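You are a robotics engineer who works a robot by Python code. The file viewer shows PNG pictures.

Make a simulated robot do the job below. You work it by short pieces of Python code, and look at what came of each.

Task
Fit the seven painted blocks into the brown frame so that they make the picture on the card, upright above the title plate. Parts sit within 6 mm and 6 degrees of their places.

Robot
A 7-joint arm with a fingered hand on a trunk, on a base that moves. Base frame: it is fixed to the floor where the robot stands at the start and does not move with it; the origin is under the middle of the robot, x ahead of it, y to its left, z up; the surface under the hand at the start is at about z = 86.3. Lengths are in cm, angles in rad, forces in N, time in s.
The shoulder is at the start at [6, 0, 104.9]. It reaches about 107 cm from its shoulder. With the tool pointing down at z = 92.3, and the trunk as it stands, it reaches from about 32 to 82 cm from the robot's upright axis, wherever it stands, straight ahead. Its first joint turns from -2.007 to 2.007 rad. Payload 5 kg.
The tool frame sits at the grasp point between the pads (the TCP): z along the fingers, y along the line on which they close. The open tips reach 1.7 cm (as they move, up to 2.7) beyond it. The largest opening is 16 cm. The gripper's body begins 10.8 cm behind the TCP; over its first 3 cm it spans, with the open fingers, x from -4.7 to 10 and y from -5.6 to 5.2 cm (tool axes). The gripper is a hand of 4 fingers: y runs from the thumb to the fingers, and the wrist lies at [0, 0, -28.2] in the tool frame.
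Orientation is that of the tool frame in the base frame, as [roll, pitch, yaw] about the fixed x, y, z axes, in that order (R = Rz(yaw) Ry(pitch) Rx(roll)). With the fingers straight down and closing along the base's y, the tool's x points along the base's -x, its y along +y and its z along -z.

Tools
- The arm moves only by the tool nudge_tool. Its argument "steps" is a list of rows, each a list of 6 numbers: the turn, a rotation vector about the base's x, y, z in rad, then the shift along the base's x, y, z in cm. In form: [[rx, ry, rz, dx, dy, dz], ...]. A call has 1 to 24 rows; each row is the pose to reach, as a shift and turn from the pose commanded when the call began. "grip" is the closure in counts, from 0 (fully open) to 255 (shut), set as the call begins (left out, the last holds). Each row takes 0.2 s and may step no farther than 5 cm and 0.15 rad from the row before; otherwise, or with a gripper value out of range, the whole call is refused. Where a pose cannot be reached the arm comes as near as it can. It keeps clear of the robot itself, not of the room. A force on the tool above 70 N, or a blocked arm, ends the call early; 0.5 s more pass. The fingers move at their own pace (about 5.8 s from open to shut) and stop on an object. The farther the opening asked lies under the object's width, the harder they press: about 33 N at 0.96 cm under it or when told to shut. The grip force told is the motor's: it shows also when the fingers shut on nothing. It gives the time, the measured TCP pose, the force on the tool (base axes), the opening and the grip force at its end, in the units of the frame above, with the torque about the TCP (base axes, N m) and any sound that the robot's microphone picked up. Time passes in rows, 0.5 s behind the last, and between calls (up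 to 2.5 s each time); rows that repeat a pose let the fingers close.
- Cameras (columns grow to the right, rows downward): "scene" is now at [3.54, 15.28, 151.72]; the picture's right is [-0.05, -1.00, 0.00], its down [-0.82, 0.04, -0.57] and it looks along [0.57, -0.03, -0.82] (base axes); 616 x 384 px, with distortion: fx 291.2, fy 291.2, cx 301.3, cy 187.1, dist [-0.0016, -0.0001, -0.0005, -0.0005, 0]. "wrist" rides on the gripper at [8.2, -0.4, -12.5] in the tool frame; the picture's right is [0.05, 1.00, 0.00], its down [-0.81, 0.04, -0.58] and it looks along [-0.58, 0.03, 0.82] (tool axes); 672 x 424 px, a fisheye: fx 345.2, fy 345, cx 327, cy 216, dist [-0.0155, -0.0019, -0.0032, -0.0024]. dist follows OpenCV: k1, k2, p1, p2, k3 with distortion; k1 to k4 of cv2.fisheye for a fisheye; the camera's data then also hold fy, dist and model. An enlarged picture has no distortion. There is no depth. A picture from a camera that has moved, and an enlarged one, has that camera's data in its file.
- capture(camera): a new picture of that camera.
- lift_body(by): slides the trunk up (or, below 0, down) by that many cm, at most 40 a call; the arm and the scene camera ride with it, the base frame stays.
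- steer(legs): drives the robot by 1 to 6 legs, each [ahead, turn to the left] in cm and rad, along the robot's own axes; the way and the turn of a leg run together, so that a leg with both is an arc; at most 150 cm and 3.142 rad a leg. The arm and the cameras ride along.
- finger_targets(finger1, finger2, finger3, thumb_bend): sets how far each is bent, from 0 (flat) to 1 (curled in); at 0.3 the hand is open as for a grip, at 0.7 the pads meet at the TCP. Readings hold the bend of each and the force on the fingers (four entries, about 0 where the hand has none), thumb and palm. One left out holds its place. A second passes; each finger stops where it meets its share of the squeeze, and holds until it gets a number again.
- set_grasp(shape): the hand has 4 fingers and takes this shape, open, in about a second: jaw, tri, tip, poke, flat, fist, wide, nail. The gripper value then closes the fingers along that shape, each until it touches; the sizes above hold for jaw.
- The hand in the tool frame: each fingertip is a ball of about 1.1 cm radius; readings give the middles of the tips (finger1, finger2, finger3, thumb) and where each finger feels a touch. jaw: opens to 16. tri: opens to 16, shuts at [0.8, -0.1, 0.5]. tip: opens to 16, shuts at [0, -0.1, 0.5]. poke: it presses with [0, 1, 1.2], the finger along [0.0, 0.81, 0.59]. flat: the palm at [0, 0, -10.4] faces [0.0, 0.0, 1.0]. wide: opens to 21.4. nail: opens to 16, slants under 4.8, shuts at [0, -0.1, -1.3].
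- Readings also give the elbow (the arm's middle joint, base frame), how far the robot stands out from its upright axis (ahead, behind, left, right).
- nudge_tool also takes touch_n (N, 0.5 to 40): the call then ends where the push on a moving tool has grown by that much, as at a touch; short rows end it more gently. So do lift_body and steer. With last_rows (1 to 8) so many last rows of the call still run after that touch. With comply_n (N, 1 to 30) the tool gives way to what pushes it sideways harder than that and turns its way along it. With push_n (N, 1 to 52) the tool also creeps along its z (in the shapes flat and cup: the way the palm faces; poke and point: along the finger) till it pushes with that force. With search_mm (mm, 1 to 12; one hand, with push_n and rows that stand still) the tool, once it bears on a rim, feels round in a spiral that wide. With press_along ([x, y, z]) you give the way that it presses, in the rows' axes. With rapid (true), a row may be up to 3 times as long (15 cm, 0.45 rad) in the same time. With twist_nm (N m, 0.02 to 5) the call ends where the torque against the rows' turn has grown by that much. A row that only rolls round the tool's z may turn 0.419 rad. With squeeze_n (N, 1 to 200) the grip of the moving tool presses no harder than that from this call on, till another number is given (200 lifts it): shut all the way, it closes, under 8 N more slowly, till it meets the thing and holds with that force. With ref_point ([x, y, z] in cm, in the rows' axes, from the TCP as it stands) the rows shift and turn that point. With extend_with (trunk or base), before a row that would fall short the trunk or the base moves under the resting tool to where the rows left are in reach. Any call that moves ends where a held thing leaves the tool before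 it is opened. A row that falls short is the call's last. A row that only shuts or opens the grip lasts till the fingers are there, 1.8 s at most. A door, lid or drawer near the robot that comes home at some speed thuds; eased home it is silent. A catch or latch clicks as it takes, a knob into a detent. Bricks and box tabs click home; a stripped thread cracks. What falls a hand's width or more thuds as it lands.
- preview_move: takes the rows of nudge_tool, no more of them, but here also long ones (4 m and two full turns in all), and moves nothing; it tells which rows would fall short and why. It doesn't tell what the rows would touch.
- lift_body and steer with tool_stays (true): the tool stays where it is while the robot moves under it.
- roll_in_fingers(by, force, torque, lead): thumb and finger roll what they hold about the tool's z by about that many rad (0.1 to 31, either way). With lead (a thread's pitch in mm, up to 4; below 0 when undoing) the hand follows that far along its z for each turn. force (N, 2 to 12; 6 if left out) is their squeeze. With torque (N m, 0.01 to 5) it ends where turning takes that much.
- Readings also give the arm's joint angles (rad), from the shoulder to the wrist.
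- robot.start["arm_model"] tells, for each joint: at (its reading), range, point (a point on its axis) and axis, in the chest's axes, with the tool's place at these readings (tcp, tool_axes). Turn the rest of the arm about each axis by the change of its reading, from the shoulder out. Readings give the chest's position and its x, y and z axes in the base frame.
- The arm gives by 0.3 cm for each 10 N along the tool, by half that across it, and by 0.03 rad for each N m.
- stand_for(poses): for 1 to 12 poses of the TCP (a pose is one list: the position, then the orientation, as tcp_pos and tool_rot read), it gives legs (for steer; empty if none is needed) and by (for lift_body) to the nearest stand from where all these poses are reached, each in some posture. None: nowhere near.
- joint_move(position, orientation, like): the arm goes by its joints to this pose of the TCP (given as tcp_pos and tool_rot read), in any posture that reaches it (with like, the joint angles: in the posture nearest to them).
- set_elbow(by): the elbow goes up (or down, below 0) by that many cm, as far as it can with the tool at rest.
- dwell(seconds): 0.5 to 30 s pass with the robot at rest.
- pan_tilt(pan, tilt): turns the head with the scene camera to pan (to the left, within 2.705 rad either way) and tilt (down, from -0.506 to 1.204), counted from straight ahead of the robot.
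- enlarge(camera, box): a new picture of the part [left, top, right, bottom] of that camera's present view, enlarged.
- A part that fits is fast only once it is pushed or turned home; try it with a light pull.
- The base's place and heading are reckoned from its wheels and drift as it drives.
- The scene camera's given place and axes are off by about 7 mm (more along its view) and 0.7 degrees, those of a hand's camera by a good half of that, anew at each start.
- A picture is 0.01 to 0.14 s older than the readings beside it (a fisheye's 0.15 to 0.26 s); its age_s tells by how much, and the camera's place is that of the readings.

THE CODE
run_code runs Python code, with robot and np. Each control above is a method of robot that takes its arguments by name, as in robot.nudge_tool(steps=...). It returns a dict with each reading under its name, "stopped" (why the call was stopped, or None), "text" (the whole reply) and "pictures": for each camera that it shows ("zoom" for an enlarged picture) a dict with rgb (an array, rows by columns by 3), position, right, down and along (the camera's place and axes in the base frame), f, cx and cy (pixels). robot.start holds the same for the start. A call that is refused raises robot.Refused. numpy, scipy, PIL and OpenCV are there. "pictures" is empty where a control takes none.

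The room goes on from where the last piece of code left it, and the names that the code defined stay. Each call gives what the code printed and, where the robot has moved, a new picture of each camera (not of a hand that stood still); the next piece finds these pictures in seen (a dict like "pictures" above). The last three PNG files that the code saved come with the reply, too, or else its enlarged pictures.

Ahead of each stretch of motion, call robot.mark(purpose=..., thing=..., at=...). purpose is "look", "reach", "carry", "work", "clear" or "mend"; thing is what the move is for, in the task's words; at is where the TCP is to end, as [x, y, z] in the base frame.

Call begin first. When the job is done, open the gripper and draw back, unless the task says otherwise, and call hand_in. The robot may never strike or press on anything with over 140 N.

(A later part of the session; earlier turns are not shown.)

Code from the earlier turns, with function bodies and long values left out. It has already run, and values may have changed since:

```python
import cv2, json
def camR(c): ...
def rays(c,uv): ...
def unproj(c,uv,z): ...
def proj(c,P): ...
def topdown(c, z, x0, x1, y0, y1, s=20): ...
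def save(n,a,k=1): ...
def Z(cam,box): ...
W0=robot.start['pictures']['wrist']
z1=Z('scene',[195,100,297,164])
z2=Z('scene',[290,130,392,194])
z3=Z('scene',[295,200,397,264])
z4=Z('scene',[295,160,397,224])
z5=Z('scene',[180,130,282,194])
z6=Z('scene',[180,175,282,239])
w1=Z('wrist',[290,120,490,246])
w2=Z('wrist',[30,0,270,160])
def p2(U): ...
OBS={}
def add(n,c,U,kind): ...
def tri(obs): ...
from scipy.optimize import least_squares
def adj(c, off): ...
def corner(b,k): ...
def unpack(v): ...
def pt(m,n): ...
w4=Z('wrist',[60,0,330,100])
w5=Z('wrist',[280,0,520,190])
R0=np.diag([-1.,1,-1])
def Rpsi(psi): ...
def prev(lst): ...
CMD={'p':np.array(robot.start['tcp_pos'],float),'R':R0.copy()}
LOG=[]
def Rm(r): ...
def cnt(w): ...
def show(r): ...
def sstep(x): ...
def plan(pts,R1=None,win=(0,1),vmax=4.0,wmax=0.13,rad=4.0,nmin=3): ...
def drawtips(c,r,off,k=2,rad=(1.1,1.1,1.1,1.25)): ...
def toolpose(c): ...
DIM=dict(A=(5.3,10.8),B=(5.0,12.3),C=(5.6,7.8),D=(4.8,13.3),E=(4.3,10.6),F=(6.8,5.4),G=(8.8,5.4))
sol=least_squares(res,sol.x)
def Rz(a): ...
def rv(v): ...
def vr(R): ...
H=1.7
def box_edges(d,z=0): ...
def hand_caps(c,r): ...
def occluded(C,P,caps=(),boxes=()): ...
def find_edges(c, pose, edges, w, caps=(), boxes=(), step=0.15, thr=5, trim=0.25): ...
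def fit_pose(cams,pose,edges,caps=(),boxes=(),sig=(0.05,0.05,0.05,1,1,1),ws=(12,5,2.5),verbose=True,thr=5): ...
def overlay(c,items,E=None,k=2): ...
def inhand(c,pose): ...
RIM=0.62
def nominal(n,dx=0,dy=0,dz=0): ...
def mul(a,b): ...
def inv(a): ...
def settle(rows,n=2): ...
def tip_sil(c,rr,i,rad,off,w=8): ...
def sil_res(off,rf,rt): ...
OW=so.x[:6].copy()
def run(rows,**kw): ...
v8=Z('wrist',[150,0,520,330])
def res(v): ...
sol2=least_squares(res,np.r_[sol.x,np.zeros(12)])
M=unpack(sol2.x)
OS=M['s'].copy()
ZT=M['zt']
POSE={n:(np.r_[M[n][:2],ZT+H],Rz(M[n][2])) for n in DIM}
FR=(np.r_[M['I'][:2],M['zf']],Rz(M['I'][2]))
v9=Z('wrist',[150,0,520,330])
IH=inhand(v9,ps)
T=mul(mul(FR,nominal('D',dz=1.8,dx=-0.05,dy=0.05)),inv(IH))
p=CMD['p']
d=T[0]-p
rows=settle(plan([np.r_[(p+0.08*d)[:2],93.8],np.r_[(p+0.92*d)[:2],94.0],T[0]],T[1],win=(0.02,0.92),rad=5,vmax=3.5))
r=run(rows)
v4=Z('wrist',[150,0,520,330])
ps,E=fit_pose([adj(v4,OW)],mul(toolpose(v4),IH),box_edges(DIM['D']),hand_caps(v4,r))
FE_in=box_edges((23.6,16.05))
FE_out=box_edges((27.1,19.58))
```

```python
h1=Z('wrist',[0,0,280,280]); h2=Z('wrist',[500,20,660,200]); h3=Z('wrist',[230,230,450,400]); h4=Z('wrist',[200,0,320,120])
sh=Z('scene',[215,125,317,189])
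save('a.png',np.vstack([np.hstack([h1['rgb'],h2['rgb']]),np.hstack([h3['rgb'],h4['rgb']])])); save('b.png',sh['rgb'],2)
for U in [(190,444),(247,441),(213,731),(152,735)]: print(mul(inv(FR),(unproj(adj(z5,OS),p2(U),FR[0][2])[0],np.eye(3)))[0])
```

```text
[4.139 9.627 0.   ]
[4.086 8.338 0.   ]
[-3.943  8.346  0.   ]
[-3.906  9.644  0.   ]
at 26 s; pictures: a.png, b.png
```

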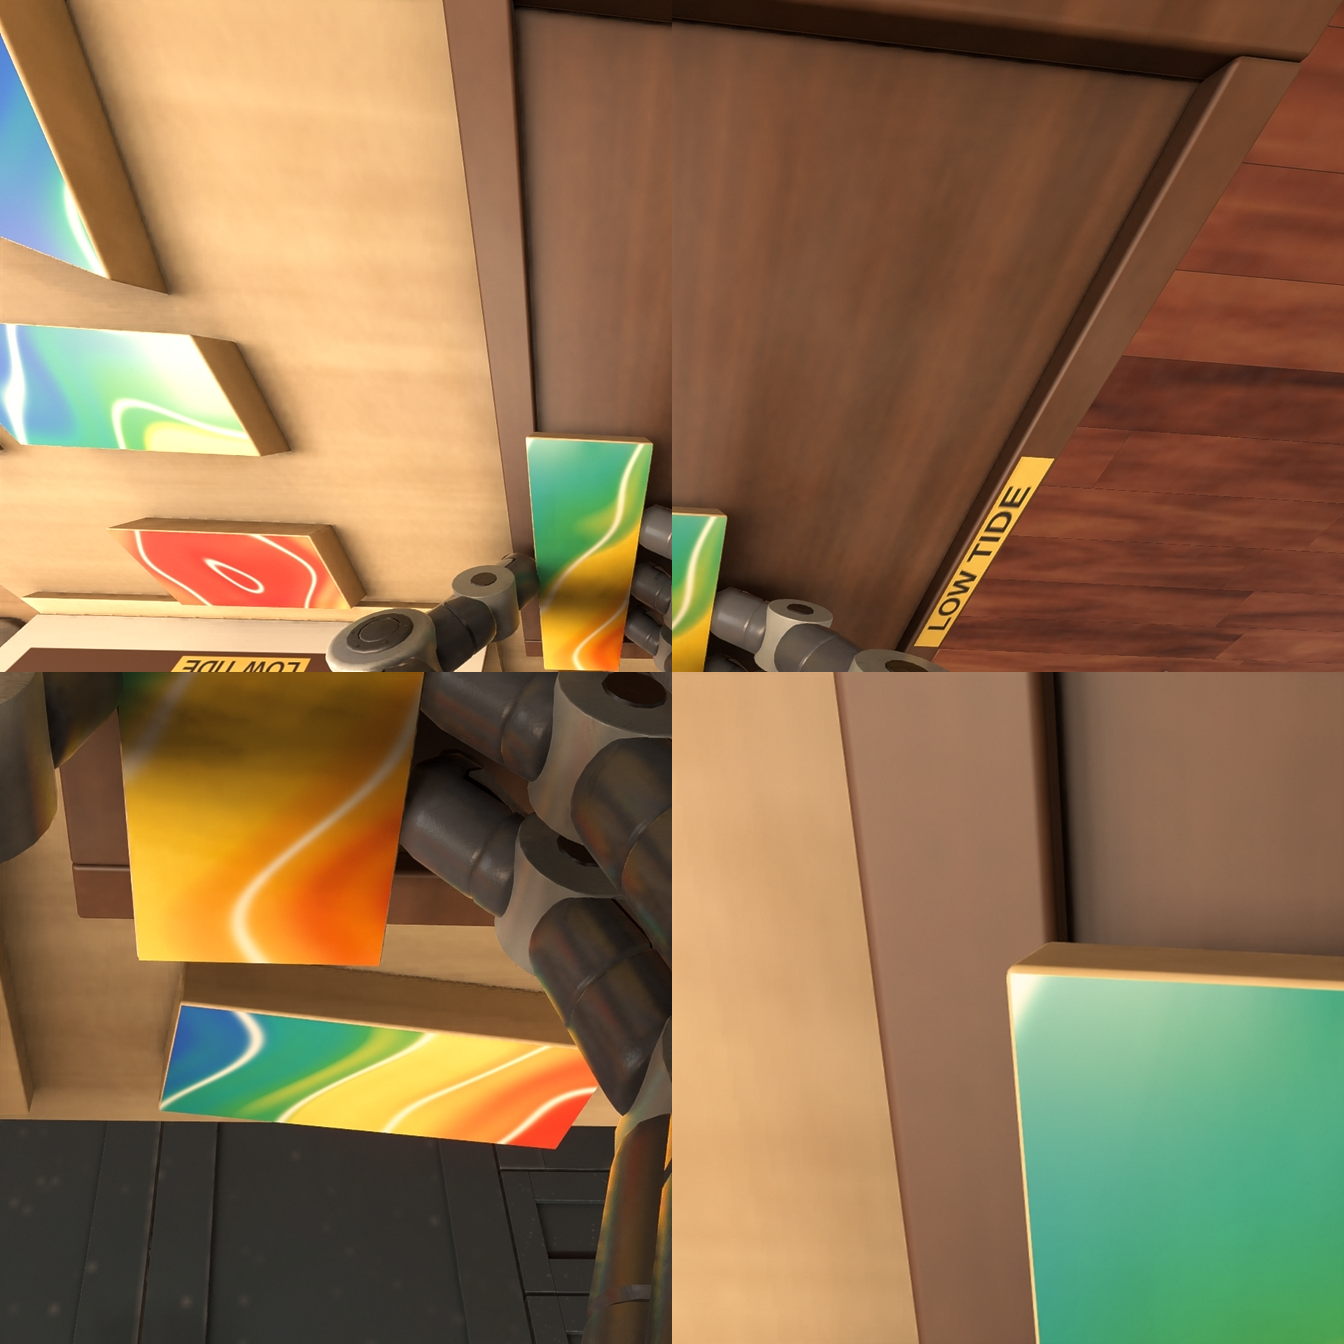

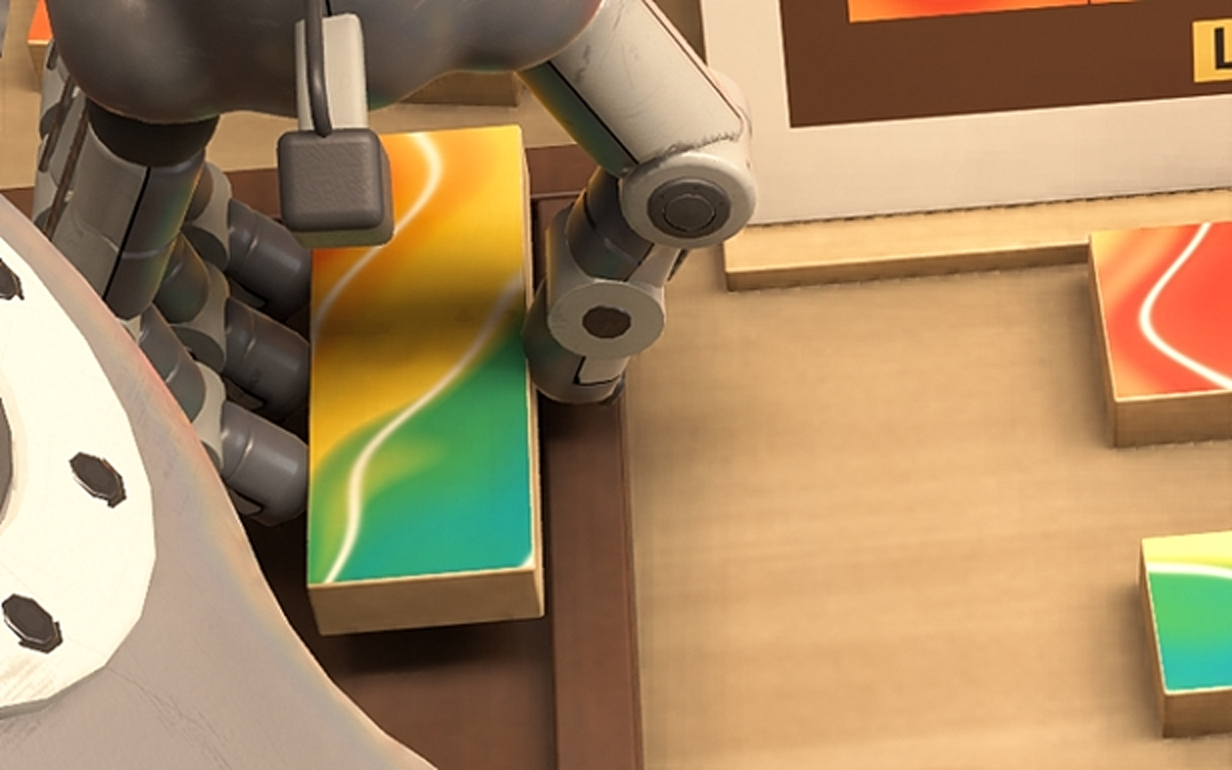

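```python
RHO=0.1
FP=dict(ox=13.6,oy=9.8,pl=4.0,py0=8.3,py1=9.6,pz=0.05,ix=11.8,iy=8.0,rim=0.62)
def frame_edges(fp,C):
    # C: camera position in frame coordinates; outer outlines allow for the rounded edge and for visible outer walls
    E=[]
    for ax,s in [(0,1),(1,-1),(0,-1),(1,1)]:
        h=(fp['ox'],fp['oy'])[ax]; l=(fp['oy'],fp['ox'])[ax]-0.2
        if s*C[ax]>h: e,z=h,-1.82
        else:
            d=np.array([h-RHO-s*C[ax],-RHO-C[2]]); d/=np.linalg.norm(d); e=h-RHO-RHO*d[1]; z=-RHO+RHO*d[0]
        a=np.zeros(3);b=np.zeros(3); a[ax]=b[ax]=s*e; a[1-ax]=-l; b[1-ax]=l; a[2]=b[2]=z; E.append((a,b))
    c=[np.array([x,y,fp['pz']]) for x,y in [(fp['pl'],fp['py0']),(fp['pl'],fp['py1']),(-fp['pl'],fp['py1']),(-fp['pl'],fp['py0'])]]
    return E+[(c[i],c[(i+1)%4]) for i in range(4)]
def loc(pose,P): return pose[1].T@(np.array(P)-pose[0])
def line_obs(E,nmin=4):
    # each edge -> two pixel points of a robust line
    out=[]
    for ei in np.unique(E[:,7]).astype(int):
        e=E[E[:,7]==ei]
        if len(e)<nmin: continue
        q=e[:,3:5].astype(np.float32); vx,vy,x0,y0=cv2.fitLine(q,cv2.DIST_L1,0,.01,.01).ravel()
        k=np.abs((q-[x0,y0])@[-vy,vx])<0.8
        if k.sum()<nmin or k.mean()<0.5: continue
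        q=q[k]; vx,vy,x0,y0=cv2.fitLine(q,cv2.DIST_L2,0,.01,.01).ravel(); t=(q-[x0,y0])@[vx,vy]
        out.append((ei,np.array([[x0+vx*s,y0+vy*s] for s in (t.mean()-1.3*t.std(),t.mean()+1.3*t.std())])))
    return out
heldD=ps; r_h=r
stations=[dict(off=OS,cams=[z1,z5,z6,z2,z4,z3],caps=[],boxes=[],bl='ABCEFG'),
          dict(off=OW,cams=[w1,w2,w4,w5],caps=hand_caps(W0,robot.start),boxes=[],bl='ABCEF'),
          dict(off=OW,cams=[h1,h2,h3,v4],caps=hand_caps(v4,r_h),boxes=[(heldD,DIM['D'],H)],bl='ABEF')]
LO=[]; ims=[]
for si,st in enumerate(stations):
    cs=[adj(c,st['off']) for c in st['cams']]; fe=frame_edges(FP,loc(FR,cs[0]['position']))
    fr,E=fit_pose(cs,FR,fe,st['caps'],st['boxes'],sig=(.01,.01,.01,.3,.3,.3),ws=(8,4,3))
    st['cs']=cs; st['fr']=fr
    for c,e in zip(cs,E):
        for ei,q in line_obs(e): LO.append((si,'I',ei,rays(c,q),c['f']))
    if si==2: ims=[overlay(c,[(fr,fe+FE_in,(0,255,255))],e,k=1) for c,e in zip(cs,E)]
    for n in st['bl']:
        _,E=fit_pose(cs,POSE[n],box_edges(DIM[n]),st['caps'],st['boxes'],sig=(.005,.005,.01,.2,.2,.2),ws=(5,3,2.5),verbose=False)
        for c,e in zip(cs,E):
            for ei,q in line_obs(e,8): LO.append((si,n,ei,rays(c,q),c['f']))
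print(len(LO))
save('a.png',np.vstack([np.hstack(ims[:2]),np.hstack(ims[2:])]))
BL='ABCEFG'; FK=['ox','oy','pl','py0','py1','pz']
def un2(v):
    fp=dict(FP); fp.update(zip(FK,v[:6])); fr=(v[6:9],Rz(v[9])); bl={n:(np.r_[v[10+3*i:12+3*i],v[28]],Rz(v[12+3*i])) for i,n in enumerate(BL)}
    return fp,fr,bl,v[29:47].reshape(3,6),v[47]
def res2(v):
    fp,fr,bl,so_,grow=un2(v); out=[]
    Cs=[st['cs'][0]['position']+so_[i,3:] for i,st in enumerate(stations)]; Rs=[rv(s[:3]) for s in so_]; FEs=[frame_edges(fp,loc(fr,C)) for C in Cs]
    for si,n,ei,d,f in LO:
        (a,b),ps_=(FEs[si][ei],fr) if n=='I' else (box_edges(np.array(DIM[n])+grow)[ei],bl[n])
        a=ps_[0]+ps_[1]@a-Cs[si]; b=ps_[0]+ps_[1]@b-Cs[si]; nn=np.cross(a,b); nn/=np.linalg.norm(nn)
        e=(d@Rs[si].T)@nn/np.hypot(0.3/f,0.015/np.linalg.norm((a+b)/2)); out+=list(np.sign(e)*2*np.sqrt(np.log1p((e/2)**2)))
    out+=list(so_[0]/[.01,.01,.01,.5,.5,.5])+list((so_[1:]/[.003,.003,.003,.07,.07,.07]).ravel())
    return np.array(out)
v0=np.r_[[FP[k] for k in FK],FR[0],vr(FR[1])[2],np.concatenate([np.r_[POSE[n][0][:2],vr(POSE[n][1])[2]] for n in BL]),ZT+H,np.zeros(19)]
s3_=least_squares(res2,v0,x_scale='jac'); sd=np.sqrt(np.diag(np.linalg.inv(s3_.jac.T@s3_.jac)))
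print(s3_.x[:10],sd[:10]); print(s3_.x[10:29]); print(s3_.x[29:47].reshape(3,6),s3_.x[47],sd[47],np.sqrt(np.mean(s3_.fun**2)))
```

```text
fit n [222, 426, 346, 0, 0, 0] rms px 0.32 d [ 0.002  0.    -0.001 -0.093 -0.015  0.15 ] sd [0.002 0.001 0.001 0.027 0.01  0.038]
  fit n [290, 0, 200, 473] rms px 0.40 d [ 0.004 -0.005 -0.002  0.095  0.008  0.073] sd [0.002 0.003 0.001 0.019 0.007 0.024]
  fit n [155, 221, 50, 113] rms px 0.40 d [-0.004 -0.001 -0.004  0.138  0.115 -0.124] sd [0.004 0.002 0.001 0.032 0.014 0.018]
128
[13.733  9.928  4.022  8.337  9.656  0.1   51.509 32.881 88.913  0.048] [0.025 0.017 0.009 0.018 0.02  0.02  0.059 0.055 0.068 0.002]
[59.529  6.309  0.046 72.065 32.102 -0.105 51.168 -7.694  0.048 50.533  5.862  0.049 42.752  7.528 -0.253 31.851  7.454  0.048 88.761]
[[ 0.002  0.002 -0.    -0.228 -0.107  0.29 ]
 [ 0.001  0.002 -0.    -0.012  0.011 -0.019]
 [ 0.     0.006  0.     0.017 -0.009  0.014]] 0.09424498842219027 0.013236762733419697 0.6384955742507202
at 26 s; pictures: a.png
```

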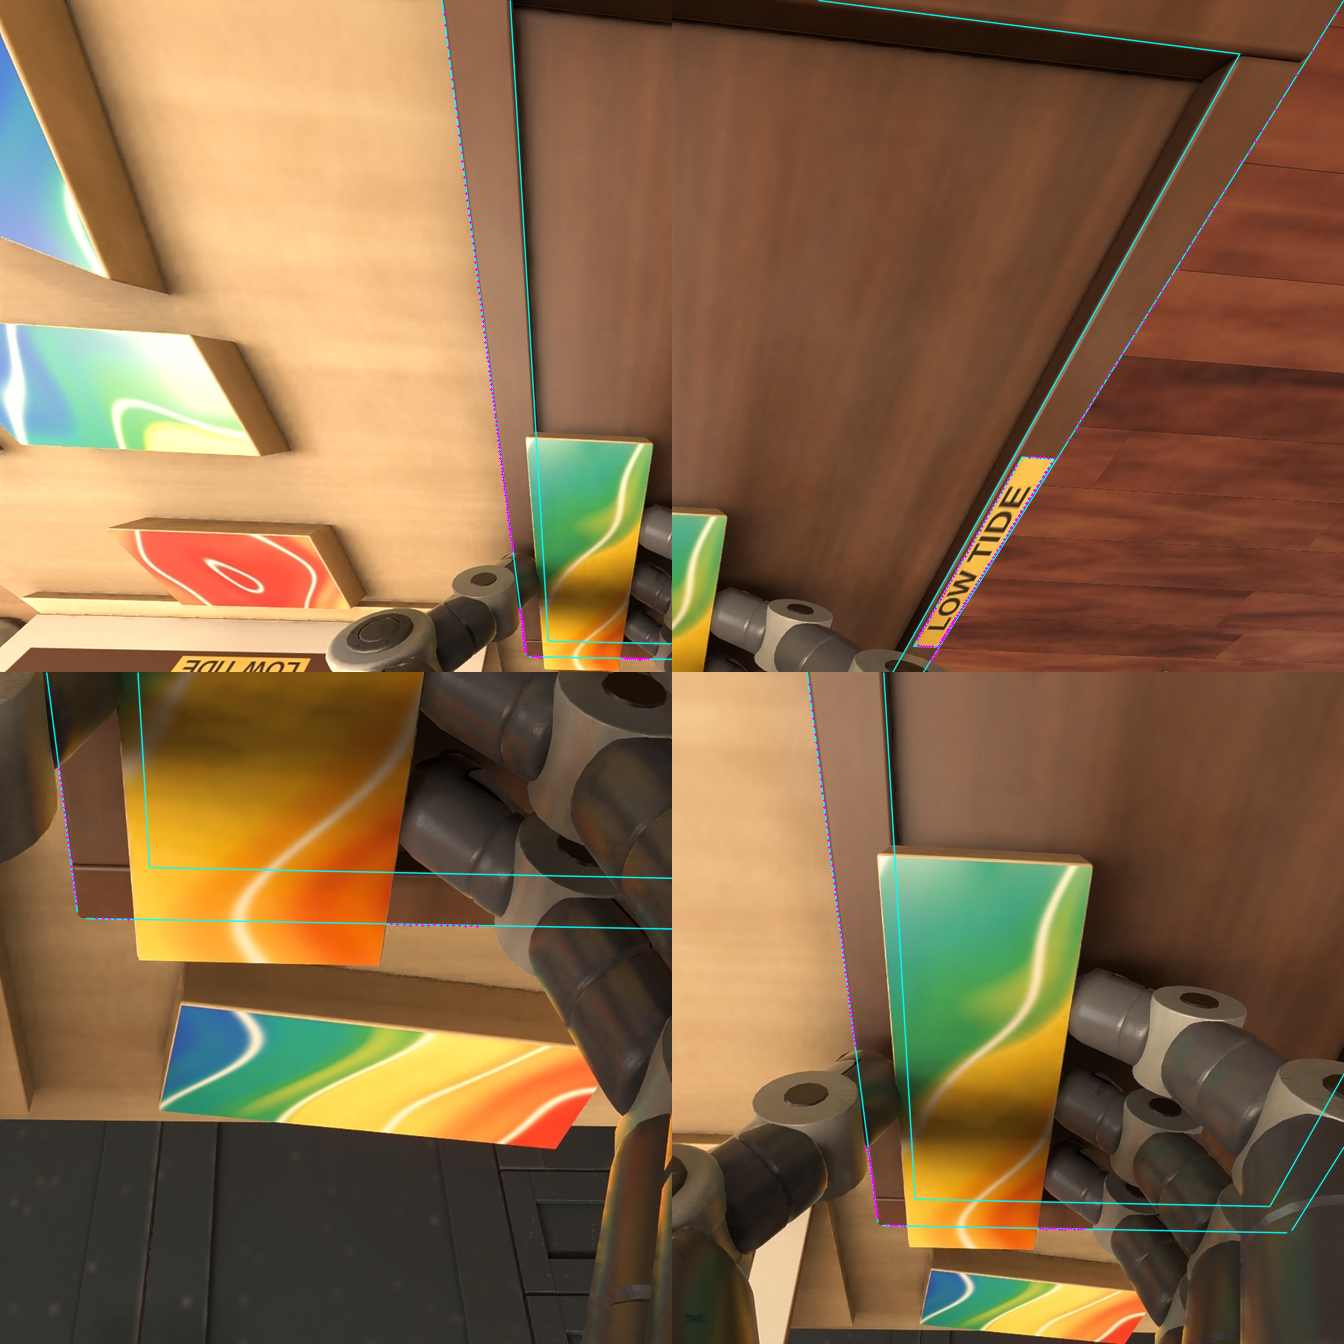

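```python
def res2(v):
    fp,fr,bl,so_,grow=un2(v); out=[]; k=v[48]
    Cs=[st['cs'][0]['position']+so_[i,3:] for i,st in enumerate(stations)]; Rs=[rv(s[:3]) for s in so_]; FEs=[frame_edges(fp,loc(fr,C)) for C in Cs]
    for si,n,ei,d,f in LO:
        (a,b),ps_=(FEs[si][ei],fr) if n=='I' else (box_edges(np.array(DIM[n])*k+grow)[ei],bl[n])
        a=ps_[0]+ps_[1]@a-Cs[si]; b=ps_[0]+ps_[1]@b-Cs[si]; nn=np.cross(a,b); nn/=np.linalg.norm(nn)
        e=(d@Rs[si].T)@nn/np.hypot(0.3/f,0.015/np.linalg.norm((a+b)/2)); out+=list(np.sign(e)*2*np.sqrt(np.log1p((e/2)**2)))
    out+=list(so_[0]/[.01,.01,.01,.5,.5,.5])+list((so_[1:]/[.004,.004,.004,.15,.15,.15]).ravel())+[(k-1)/KS]
    return np.array(out)
for KS in (1,1e-4):
    s3_=least_squares(res2,np.r_[v0,1],x_scale='jac'); sd=np.sqrt(np.diag(np.linalg.inv(s3_.jac.T@s3_.jac)))
    print(s3_.x[:10],sd[:10]); print(s3_.x[10:29]); print(s3_.x[29:47].reshape(3,6),s3_.x[47:],sd[47:],np.sqrt(np.mean(s3_.fun**2)))
fp,fr,bl,so_,grow=un2(s3_.x)
def wadj(c,s):
    d=dict(c); R=rv(s[:3]); d['position']=c['position']+s[3:]
    for k in ('right','down','along'): d[k]=R@c[k]
    return d
def strip(c,fr,z,x0,x1,y0,y1,s=100):
    X,Y=np.meshgrid(np.arange(x1,x0,-1/s),np.arange(y1,y0,-1/s),indexing='ij')
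    uv=proj(c,np.c_[X.ravel(),Y.ravel(),np.full(X.size,z)]@fr[1].T+fr[0]).astype(np.float32)
    return cv2.remap(c['rgb'],uv[:,0].reshape(X.shape),uv[:,1].reshape(X.shape),cv2.INTER_CUBIC)
def prof(c,fr,ax,a0,a1,b0,b1,z=0):
    im=strip(c,fr,z,*((a0,a1,b0,b1) if ax==0 else (b0,b1,a0,a1)),s=25).astype(float).mean(2).mean(1-ax)
    print(' '.join('%.2f:%d'%(a1-i/25,v) for i,v in enumerate(im)))
C_=lambda c,si: wadj(adj(c,stations[si]['off']),so_[si])
print('right inner'); prof(C_(w1,1),fr,1,-8.4,-7.7,5,10); prof(C_(h4,2),fr,1,-8.4,-7.7,-3.5,-2); prof(C_(z5,0),fr,1,-8.4,-7.7,0,8)
print('right outer'); prof(C_(w1,1),fr,1,-10.1,-9.5,5,10); prof(C_(h4,2),fr,1,-10.1,-9.5,-3.5,-2)
print('left inner'); prof(C_(w1,1),fr,1,7.5,8.4,5,10); prof(C_(h2,2),fr,1,7.3,8.4,-10,-5); prof(C_(z5,0),fr,1,7.5,8.4,5,10)
print('far seam'); prof(C_(w1,1),fr,0,11.5,12.2,-9.5,-8.4); prof(C_(h3,2),fr,0,11.5,12.2,-9.6,-8.7); prof(C_(z5,0),fr,0,11.5,12.2,-9.5,-8.4)
print('near seam'); prof(C_(w4,1),fr,0,-12.2,-11.5,-9.5,-8.4); prof(C_(z6,0),fr,0,-12.2,-11.5,-9.5,-8.4); prof(C_(z6,0),fr,0,-12.2,-11.5,-5,5)
print('far wall'); prof(C_(w1,1),fr,0,11.2,12.2,-5,5); print('near wall'); prof(C_(h2,2),fr,0,-12.2,-11.2,2,6)
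```

```text
[13.663  9.879  4.002  8.296  9.608  0.099 51.48  32.85  89.037  0.048] [0.091 0.065 0.027 0.054 0.063 0.02  0.116 0.118 0.207 0.003]
[59.461  6.407  0.046 71.935 32.073 -0.106 51.139 -7.528  0.048 50.508  5.962  0.049 42.766  7.62  -0.253 31.918  7.547  0.048 88.879]
[[ 0.002  0.002 -0.    -0.016 -0.058  0.109]
 [ 0.001  0.003 -0.    -0.007  0.018 -0.075]
 [ 0.     0.006  0.     0.008 -0.013  0.065]] [0.095 0.995] [0.014 0.007] 0.6284928695491795
[13.729  9.926  4.021  8.334  9.653  0.103 51.508 32.885 88.908  0.048] [0.026 0.018 0.01  0.019 0.021 0.02  0.11  0.108 0.116 0.003]
[59.525  6.319  0.046 72.059 32.105 -0.106 51.165 -7.681  0.048 50.531  5.871  0.049 42.753  7.537 -0.253 31.855  7.463  0.048 88.751]
[[ 0.002  0.002 -0.    -0.209 -0.104  0.277]
 [ 0.001  0.003 -0.    -0.005  0.015 -0.033]
 [ 0.     0.006  0.     0.024 -0.006  0.009]] [0.093 1.   ] [0.014 0.   ] 0.6301322325807476
right inner
-7.70:56 -7.74:54 -7.78:51 -7.82:48 -7.86:44 -7.90:40 -7.94:35 -7.98:30 -8.02:26 -8.06:22 -8.10:29 -8.14:36 -8.18:46 -8.22:60 -8.26:73 -8.30:75 -8.34:76 -8.38:76
-7.70:92 -7.74:86 -7.78:79 -7.82:76 -7.86:72 -7.90:60 -7.94:37 -7.98:9 -8.02:22 -8.06:23 -8.10:21 -8.14:37 -8.18:55 -8.22:80 -8.26:117 -8.30:121 -8.34:121 -8.38:121
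-7.70:55 -7.74:53 -7.78:51 -7.82:49 -7.86:47 -7.90:44 -7.94:41 -7.98:40 -8.02:38 -8.06:35 -8.10:35 -8.14:39 -8.18:49 -8.22:60 -8.26:68 -8.30:70 -8.34:70 -8.38:71
right outer
-9.50:82 -9.54:81 -9.58:81 -9.62:81 -9.66:81 -9.70:82 -9.74:83 -9.78:87 -9.82:88 -9.86:70 -9.90:78 -9.94:117 -9.98:118 -10.02:117 -10.06:119
-9.50:126 -9.54:126 -9.58:126 -9.62:127 -9.66:127 -9.70:127 -9.74:127 -9.78:128 -9.82:120 -9.86:101 -9.90:154 -9.94:159 -9.98:159 -10.02:159 -10.06:160
left inner
8.40:69 8.36:68 8.32:68 8.28:67 8.24:76 8.20:87 8.16:79 8.12:64 8.08:47 8.04:36 8.00:35 7.96:35 7.92:34 7.88:33 7.84:35 7.80:50 7.76:55 7.72:56 7.68:59 7.64:61 7.60:63 7.56:64 7.52:65
8.40:78 8.36:77 8.32:78 8.28:97 8.24:118 8.20:116 8.16:99 8.12:80 8.08:60 8.04:44 8.00:40 7.96:40 7.92:40 7.88:40 7.84:40 7.80:40 7.76:40 7.72:40 7.68:39 7.64:38 7.60:37 7.56:29 7.52:39 7.48:47 7.44:55 7.40:60 7.36:64 7.32:67
8.40:68 8.36:68 8.32:66 8.28:66 8.24:71 8.20:73 8.16:67 8.12:55 8.08:43 8.04:39 8.00:40 7.96:40 7.92:38 7.88:44 7.84:51 7.80:53 7.76:53 7.72:55 7.68:57 7.64:59 7.60:61 7.56:62 7.52:64
far seam
12.20:79 12.16:79 12.12:77 12.08:82 12.04:101 12.00:89 11.96:59 11.92:38 11.88:38 11.84:57 11.80:74 11.76:84 11.72:87 11.68:87 11.64:86 11.60:86 11.56:86 11.52:86
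12.20:72 12.16:72 12.12:69 12.08:76 12.04:106 12.00:115 11.96:80 11.92:51 11.88:36 11.84:62 11.80:75 11.76:77 11.72:79 11.68:79 11.64:79 11.60:79 11.56:78 11.52:78
12.20:72 12.16:69 12.12:70 12.08:82 12.04:98 12.00:100 11.96:78 11.92:51 11.88:43 11.84:58 11.80:76 11.76:83 11.72:83 11.68:82 11.64:82 11.60:82 11.56:82 11.52:81
near seam
-11.50:106 -11.54:106 -11.58:106 -11.62:106 -11.66:106 -11.70:107 -11.74:108 -11.78:107 -11.82:83 -11.86:66 -11.90:41 -11.94:29 -11.98:50 -12.02:74 -12.06:104 -12.10:104 -12.14:102 -12.18:102
-11.50:98 -11.54:98 -11.58:99 -11.62:98 -11.66:95 -11.70:104 -11.74:121 -11.78:107 -11.82:71 -11.86:45 -11.90:39 -11.94:62 -11.98:87 -12.02:95 -12.06:96 -12.10:94 -12.14:94 -12.18:93
-11.50:93 -11.54:92 -11.58:92 -11.62:92 -11.66:91 -11.70:91 -11.74:90 -11.78:90 -11.82:91 -11.86:92 -11.90:82 -11.94:71 -11.98:82 -12.02:95 -12.06:94 -12.10:93 -12.14:93 -12.18:93
far wall
12.20:77 12.16:77 12.12:75 12.08:81 12.04:89 12.00:77 11.96:59 11.92:47 11.88:33 11.84:26 11.80:26 11.76:25 11.72:23 11.68:21 11.64:23 11.60:41 11.56:57 11.52:57 11.48:59 11.44:62 11.40:64 11.36:65 11.32:65 11.28:66 11.24:66
near wall
-11.20:70 -11.24:68 -11.28:68 -11.32:66 -11.36:65 -11.40:63 -11.44:59 -11.48:50 -11.52:34 -11.56:6 -11.60:18 -11.64:19 -11.68:20 -11.72:20 -11.76:20 -11.80:21 -11.84:21 -11.88:21 -11.92:33 -11.96:46 -12.00:55 -12.04:67 -12.08:75 -12.12:74 -12.16:73
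at 26 s; pictures: none, as the robot has not moved
```

```python
KS=1; s3_=least_squares(res2,np.r_[v0,1],x_scale='jac'); FP,FR,bl,so_,grow=un2(s3_.x); FP['ix']=11.86; FP['iy']=8.085
DM={n:np.array(d)*0.995+0.08 for n,d in DIM.items()}
FE_in=box_edges((2*FP['ix'],2*FP['iy']))
REL={n:mul(inv(FR),bl[n]) for n in bl}      # resting blocks, in frame coordinates
BOXES=[[150,0,520,330],[0,0,300,300],[400,0,672,280],[200,180,470,424]]
def views(): return [Z('wrist',b) for b in BOXES]
def world_edges(C,skip=()):
    E=frame_edges(FP,C)
    for n,(p,R) in REL.items():
        if n not in skip: E+=[(p+R@a,p+R@b) for a,b in box_edges(DM[n])]
    return E
def corners(n,pose,z=-H): return np.array([pose[0]+pose[1]@a for a,b in box_edges(DM[n],z)])
def ext(n,pose):
    c=corners(n,pose); return np.sort(c[:,0]),np.sort(c[:,1])
def report(n,rel):
    nm=nominal(n); b=rel[0]+rel[1]@[0,0,-H]
    x,y=ext(n,rel); print(n,'off',b-(nm[0]-[0,0,H]),'rot',vr(rel[1]@nm[1].T),'x',x,'y',y)
def survey(r,held=None,free=None,cams=None,pic=True,sigw=(.005,.005,.006,.25,.25,.25)):
    global IH
    cams=cams or views(); cs=[adj(c,OW) for c in cams]; caps=hand_caps(cams[0],r); tp=toolpose(cams[0]); out=dict(tp=tp,cams=cams)
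    hb=[]
    if held:
        print('held',end=''); ph,Eh=fit_pose(cs[:1],mul(tp,IH),box_edges(DM[held]),caps,ws=(12,5,2.5),sig=(.02,.02,.05,.5,.5,.5)); IH=mul(inv(tp),ph); hb=[(ph,DM[held],H)]
        print('  in hand',IH[0],'normal',IH[1][:,2])
    skip=[held,free]; we=world_edges(loc(FR,cs[0]['position']),skip)
    ob=lambda fr,sk:[(mul(fr,(p-[0,0,.15],R)),DM[n]-0.3,H) for n,(p,R) in REL.items() if n not in sk]
    print('world',end=''); fr,E=fit_pose(cs,FR,we,caps,hb+ob(FR,[held]),sig=sigw,ws=(8,4,2.5,2))
    out['fr']=fr; items=[(fr,we+FE_in,(0,255,255))]
    if held: out['rel']=mul(inv(fr),ph); report(held,out['rel']); items.append((ph,box_edges(DM[held])+box_edges(DM[held],-H),(255,255,0)))
    if free:
        print('free',end=''); pf,Ef=fit_pose(cs[:1],mul(fr,REL[free]),box_edges(DM[free]),caps,ob(fr,skip),sig=(.002,.002,.05,.5,.5,.1),ws=(12,5,2.5))
        out['pf']=pf; out['rel']=mul(inv(fr),pf); ih=mul(inv(tp),pf); out['ih']=ih; print('  in tool',ih[0],'axes',ih[1][:,0],ih[1][:,2]); items.append((pf,box_edges(DM[free]),(255,255,0)))
    if pic:
        ims=[overlay(c,items,None,k=1) for c in cs]; save('a.png',np.vstack([np.hstack(ims[:2]),np.hstack(ims[2:4])]))
    return out
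o=survey(r,held='D')
```

```text
held  fit n [188] rms px 0.28 d [ 0.002 -0.005  0.001 -0.043 -0.017 -0.009] sd [0.014 0.004 0.002 0.011 0.01  0.028]
  in hand [-0.022 -0.04   0.054] normal [ 0.007  0.009 -1.   ]
world  fit n [251, 609, 282, 176] rms px 0.44 d [-0.    -0.006 -0.     0.096  0.006 -0.056] sd [0.001 0.001 0.001 0.016 0.006 0.008]
D off [-0.242 -0.064  1.91 ] rot [0.009 0.003 0.002] x [-1.854 -1.843 11.459 11.471] y [-8.008 -7.976 -3.152 -3.12 ]
at 26 s; pictures: a.png
```

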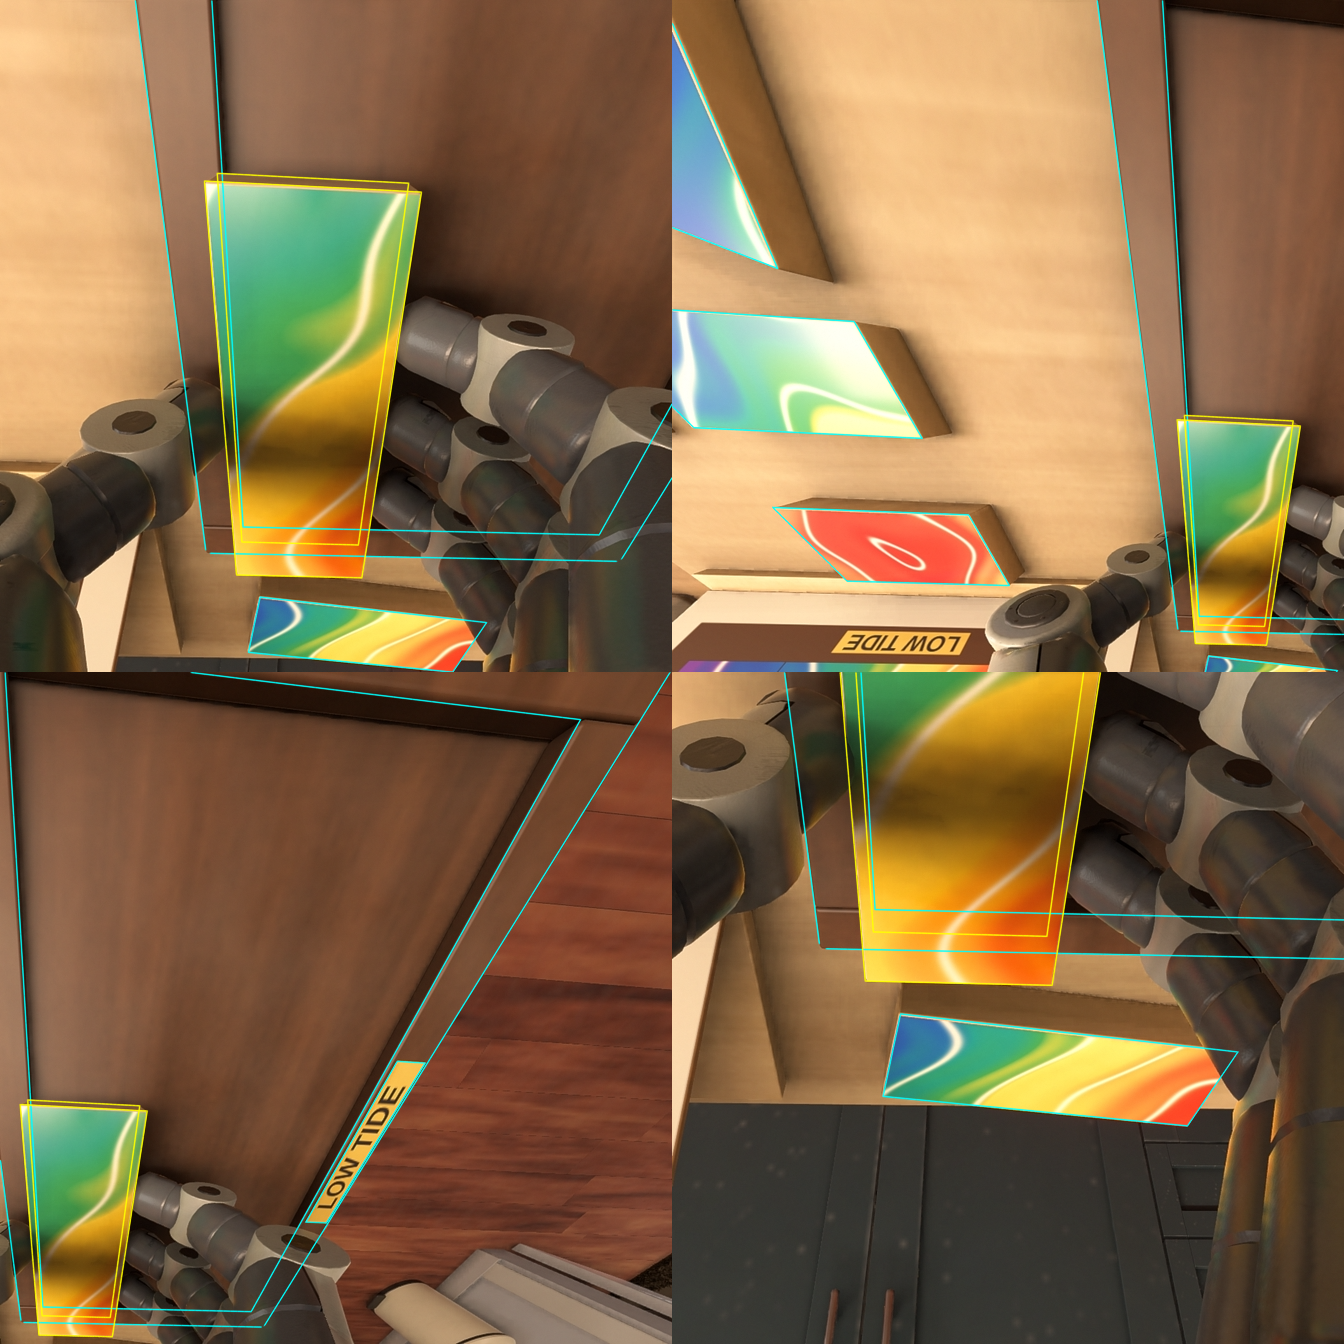

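```python
def hmap(P,skip=None):
    P=np.atleast_2d(P); z=np.where((abs(P[:,0])<FP['ix'])&(abs(P[:,1])<FP['iy']),-RIM,np.where((abs(P[:,0])<FP['ox'])&(abs(P[:,1])<FP['oy']),0,-1.85))
    for n,(p,R) in REL.items():
        if n==skip: continue
        q=(P[:,:2]-p[:2])@R[:2,:2]; z=np.where((abs(q[:,0])<DM[n][0]/2)&(abs(q[:,1])<DM[n][1]/2),np.maximum(z,p[2]),z)
    return z
def tipclear(tool,r,skip):
    out=[]
    g=np.array([(x,y) for x in np.linspace(-1,1,21) for y in np.linspace(-1,1,21) if x*x+y*y<1])
    for t,ra in zip(r['fingertips'],(1.12,1.12,1.12,1.3)):
        P=tool[0]+tool[1]@np.array(t); out.append((P[2]-ra*np.sqrt(1-(g**2).sum(1))-hmap(P[:2]+ra*g,skip)).min())
    return np.array(out)
def target(n,r,dx,dy,tilt=(0,0,0),clear=0.05,dz=None):
    p,R=nominal(n,dx,dy); R=rv(tilt)@R; ps=(p-[0,0,H]+R@[0,0,H],R)
    cl=np.r_[tipclear(mul(ps,inv(IH)),r,n),corners(n,ps)[:,2].min()+RIM]
    d=clear-cl.min() if dz is None else dz; print('clearances',cl+d,'dz',d)
    return ps[0]+[0,0,d],R
def cmd_for(o,tool_goal):
    tp=o['tp']; return CMD['p']+tool_goal[0]-tp[0],tool_goal[1]@tp[1].T@CMD['R']
def lower(o,goal,vmax=0.6,**kw):
    p,R=cmd_for(o,mul(mul(o['fr'],goal),inv(IH))); d=p-CMD['p']; w=vr(R@CMD['R'].T)
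    n=max(2,int(np.ceil(1.5*np.linalg.norm(d)/vmax))); t=np.arange(1,n+1)/n; a=sstep(t/0.7); b=sstep(t)
    print('move',d,w)
    return run(settle(np.c_[a[:,None]*w,a*d[0],a*d[1],b*d[2]],1),**kw)
goal=target('D',r,0.0,-0.02,(-0.05,0,0),clear=0.06)
r=lower(o,goal)
o=survey(r,held='D'); print(tipclear(mul(inv(o['fr']),o['tp']),r,'D'))
sh=Z('scene',[215,130,300,189]); save('b.png',sh['rgb'],2)
```

```text
clearances [0.513 0.477 0.411 0.06  0.414] dz 0.5357330342344755
move [ 0.238  0.157 -1.378] [-0.058 -0.005 -0.003]
t 27.0 stop None tcp [56.98, 27.62, 90.92] cmd [56.874 27.689 90.772] drot [0.    0.004 0.002]
 F [0.8, 0.3, 4.0] T [-0.15, 0.0, 0.01] w 4.45 ff 7.9 [2.6, 2.7, 2.2, 0.0, 11.9, 0.0] tips [[3.02, 3.32, 0.54], [0.01, 3.19, 0.56], [-3.0, 3.34, 0.6], [0.01, -3.54, 0.45]]
 extra {'touch': [[3.0, 2.39, 0.61], [0.0, 2.46, 0.58], [-2.99, 2.45, 0.66], [-0.06, -3.05, 1.02]], "joints allow a turn about the tool's z of": [6.109, -1.571]}
held  fit n [189] rms px 0.26 d [-0.     0.     0.    -0.001  0.002  0.003] sd [0.013 0.004 0.002 0.011 0.01  0.028]
  in hand [-0.021 -0.038  0.051] normal [ 0.007  0.01  -1.   ]
world  fit n [192, 533, 221, 172] rms px 0.44 d [-0.005 -0.006  0.     0.127 -0.066  0.082] sd [0.001 0.001 0.001 0.015 0.006 0.008]
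D off [ 0.042 -0.082  0.658] rot [-0.053  0.002  0.004] x [-1.575 -1.556 11.739 11.758] y [-8.031 -7.981 -3.182 -3.132]
[0.627 0.586 0.514 0.189]
at 27 s; pictures: scene, wrist, a.png, b.png
```

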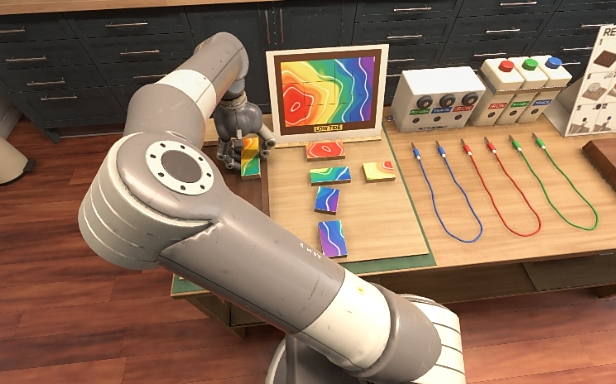

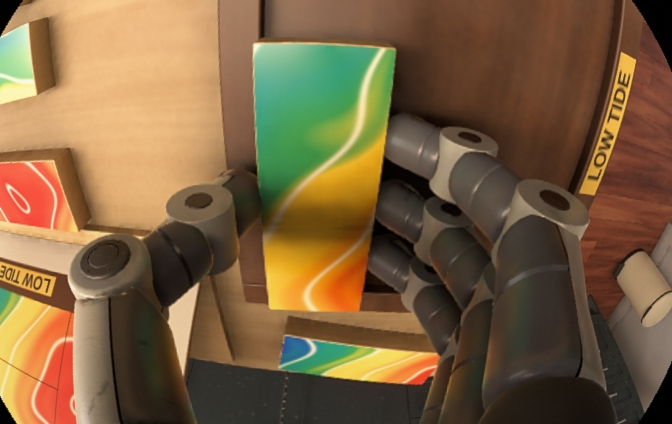

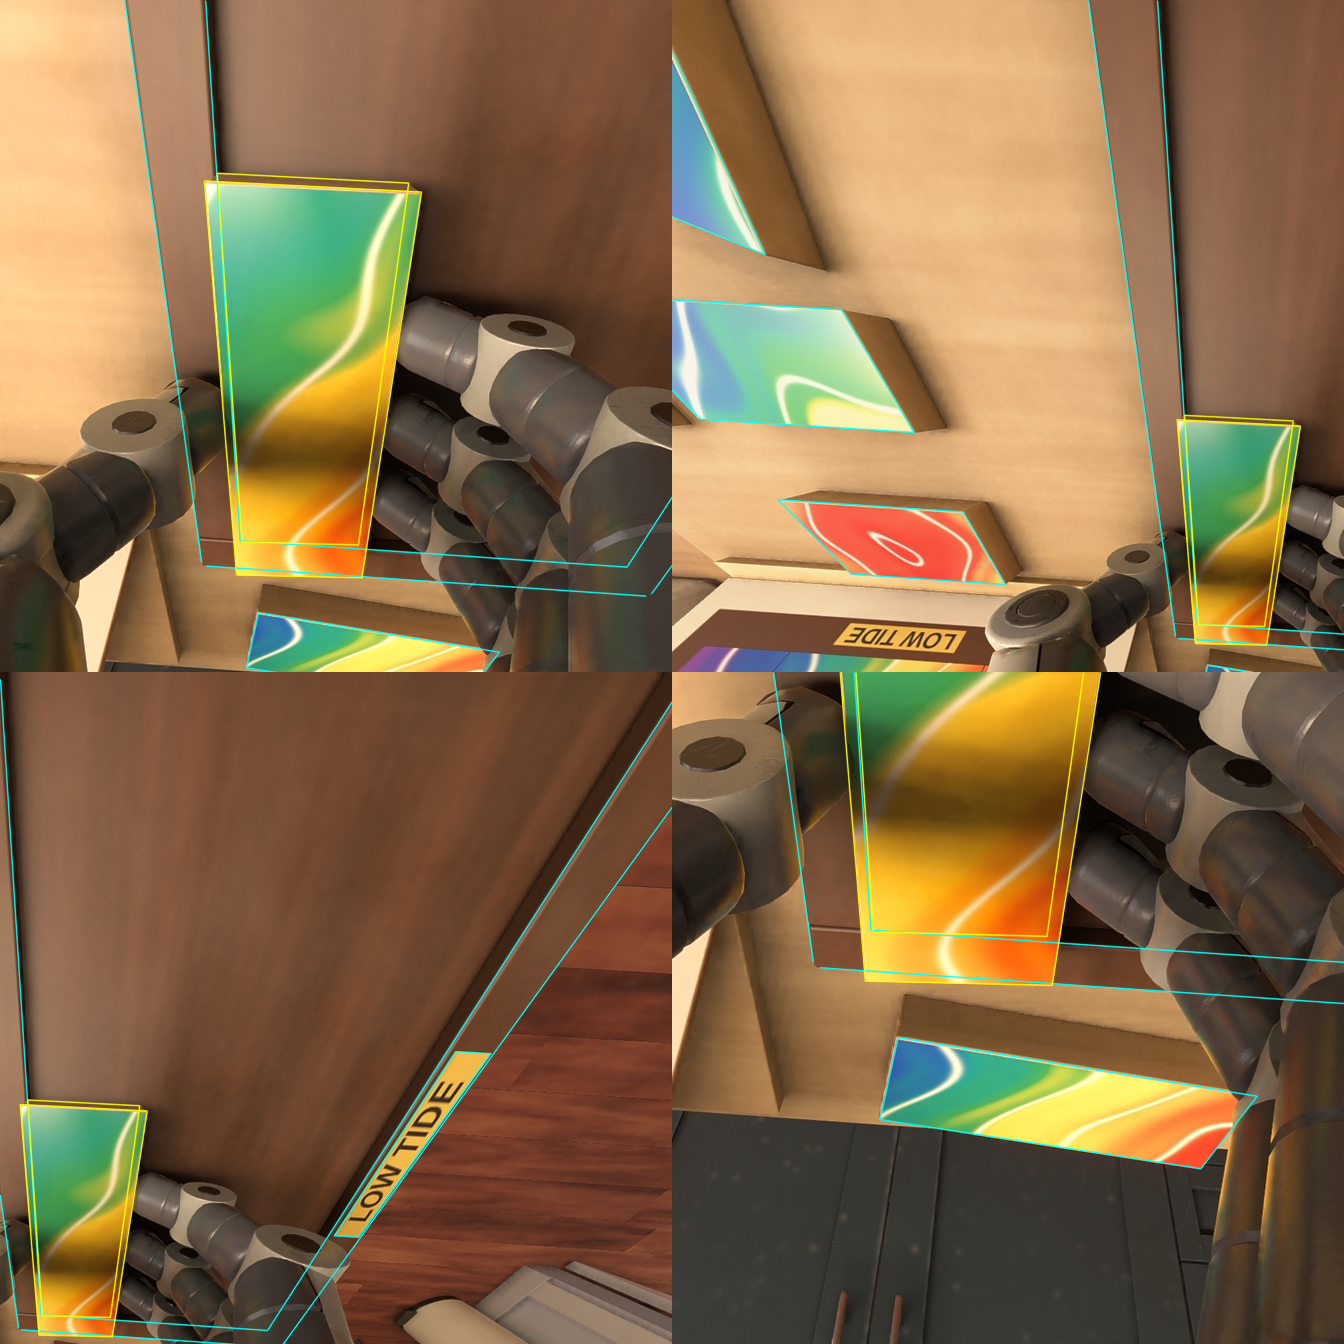

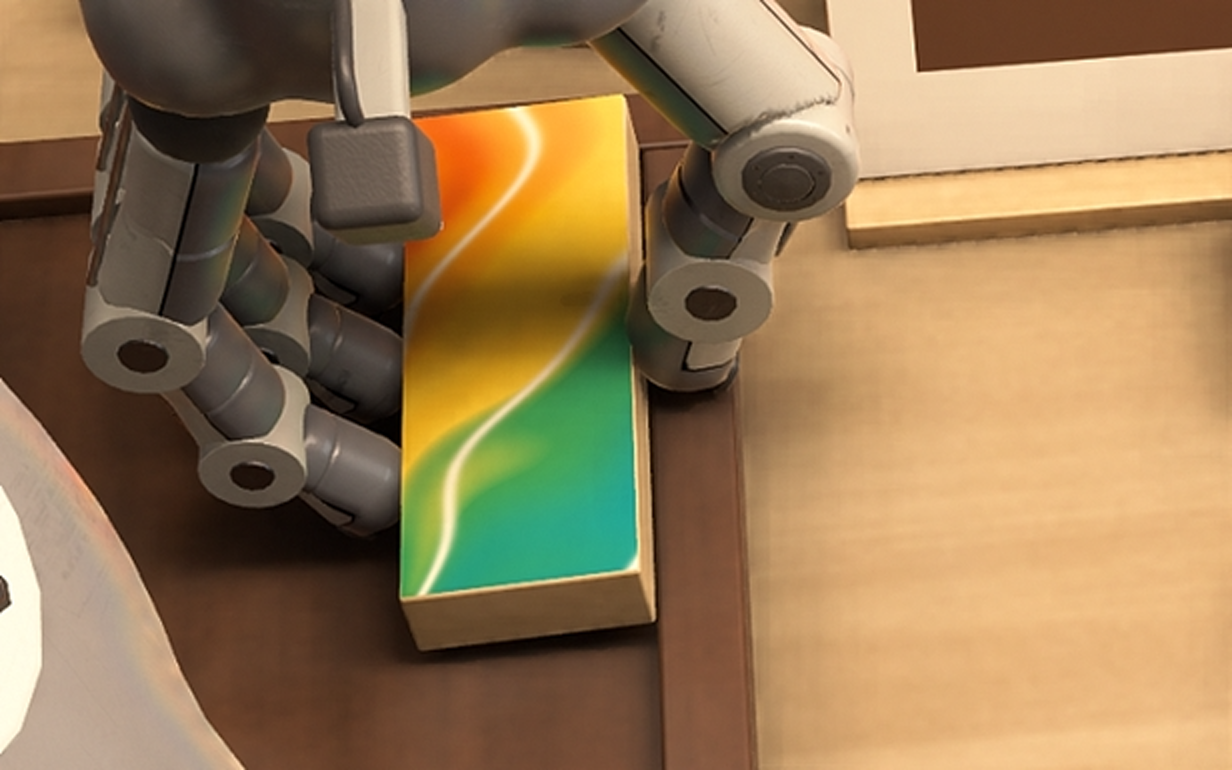

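```python
r=run([[0,0,-0.002,0.0,0.04,0.13]])
robot.mark(purpose='clear',thing='green-yellow block',at=[float(CMD['p'][0]),float(CMD['p'][1]),96.0])
r=run([[0]*6]*2,grip=cnt(6.2))
REL['D']=nominal('D')
o=survey(r,free='D'); report('D',o['rel'])
sh=Z('scene',[215,130,300,189]); save('b.png',sh['rgb'],2)
```

```text
t 27.4 stop None tcp [57.0, 27.64, 90.94] cmd [56.874 27.729 90.902] drot [-0.002  0.004  0.004]
 F [-1.5, -0.7, -0.3] T [0.0, 0.04, -0.01] w 4.45 ff 8.2 [2.8, 2.5, 2.0, 0.0, 7.6, 0.1] tips [[3.02, 3.32, 0.54], [0.01, 3.19, 0.56], [-3.0, 3.34, 0.6], [0.01, -3.54, 0.45]]
 extra {'touch': [[3.02, 2.43, 0.6], [0.04, 2.41, 0.58], [-3.0, 2.46, 0.57], [0.15, -2.47, 0.47]], "joints allow a turn about the tool's z of": [6.109, -1.571]}
t 28.8 stop None tcp [57.03, 27.66, 90.94] cmd [56.874 27.729 90.902] drot [0.001 0.004 0.005]
 F [0.4, 0.0, 0.4] T [0.01, -0.03, -0.03] w 6.07 ff 0.0 [0.0, 0.0, 0.1, 0.0, 0.0, 0.0] tips [[3.02, 4.17, 0.71], [0.01, 4.13, 0.66], [-3.03, 4.08, 0.72], [0.06, -4.23, 0.47]]
 extra {'mean force': [-0.4, -0.21, -0.09], "joints allow a turn about the tool's z of": [6.109, -1.571]}
world  fit n [250, 587, 275, 250] rms px 0.43 d [-0.002 -0.006 -0.     0.136  0.044  0.063] sd [0.001 0.001 0.001 0.014 0.006 0.007]
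free  fit n [232] rms px 0.24 d [ 0.    -0.    -0.005  0.02  -0.022  0.013] sd [0.002 0.002 0.002 0.011 0.007 0.022]
  in tool [ 0.055 -0.067  0.692] axes [-0.004  0.999 -0.043] [ 0.009 -0.043 -0.999]
D off [ 0.019 -0.023  0.013] rot [-0.    -0.    -0.005] x [-1.601 -1.575 11.713 11.739] y [-7.987 -7.915 -3.131 -3.059]
at 29 s; pictures: scene, wrist, a.png, b.png
```

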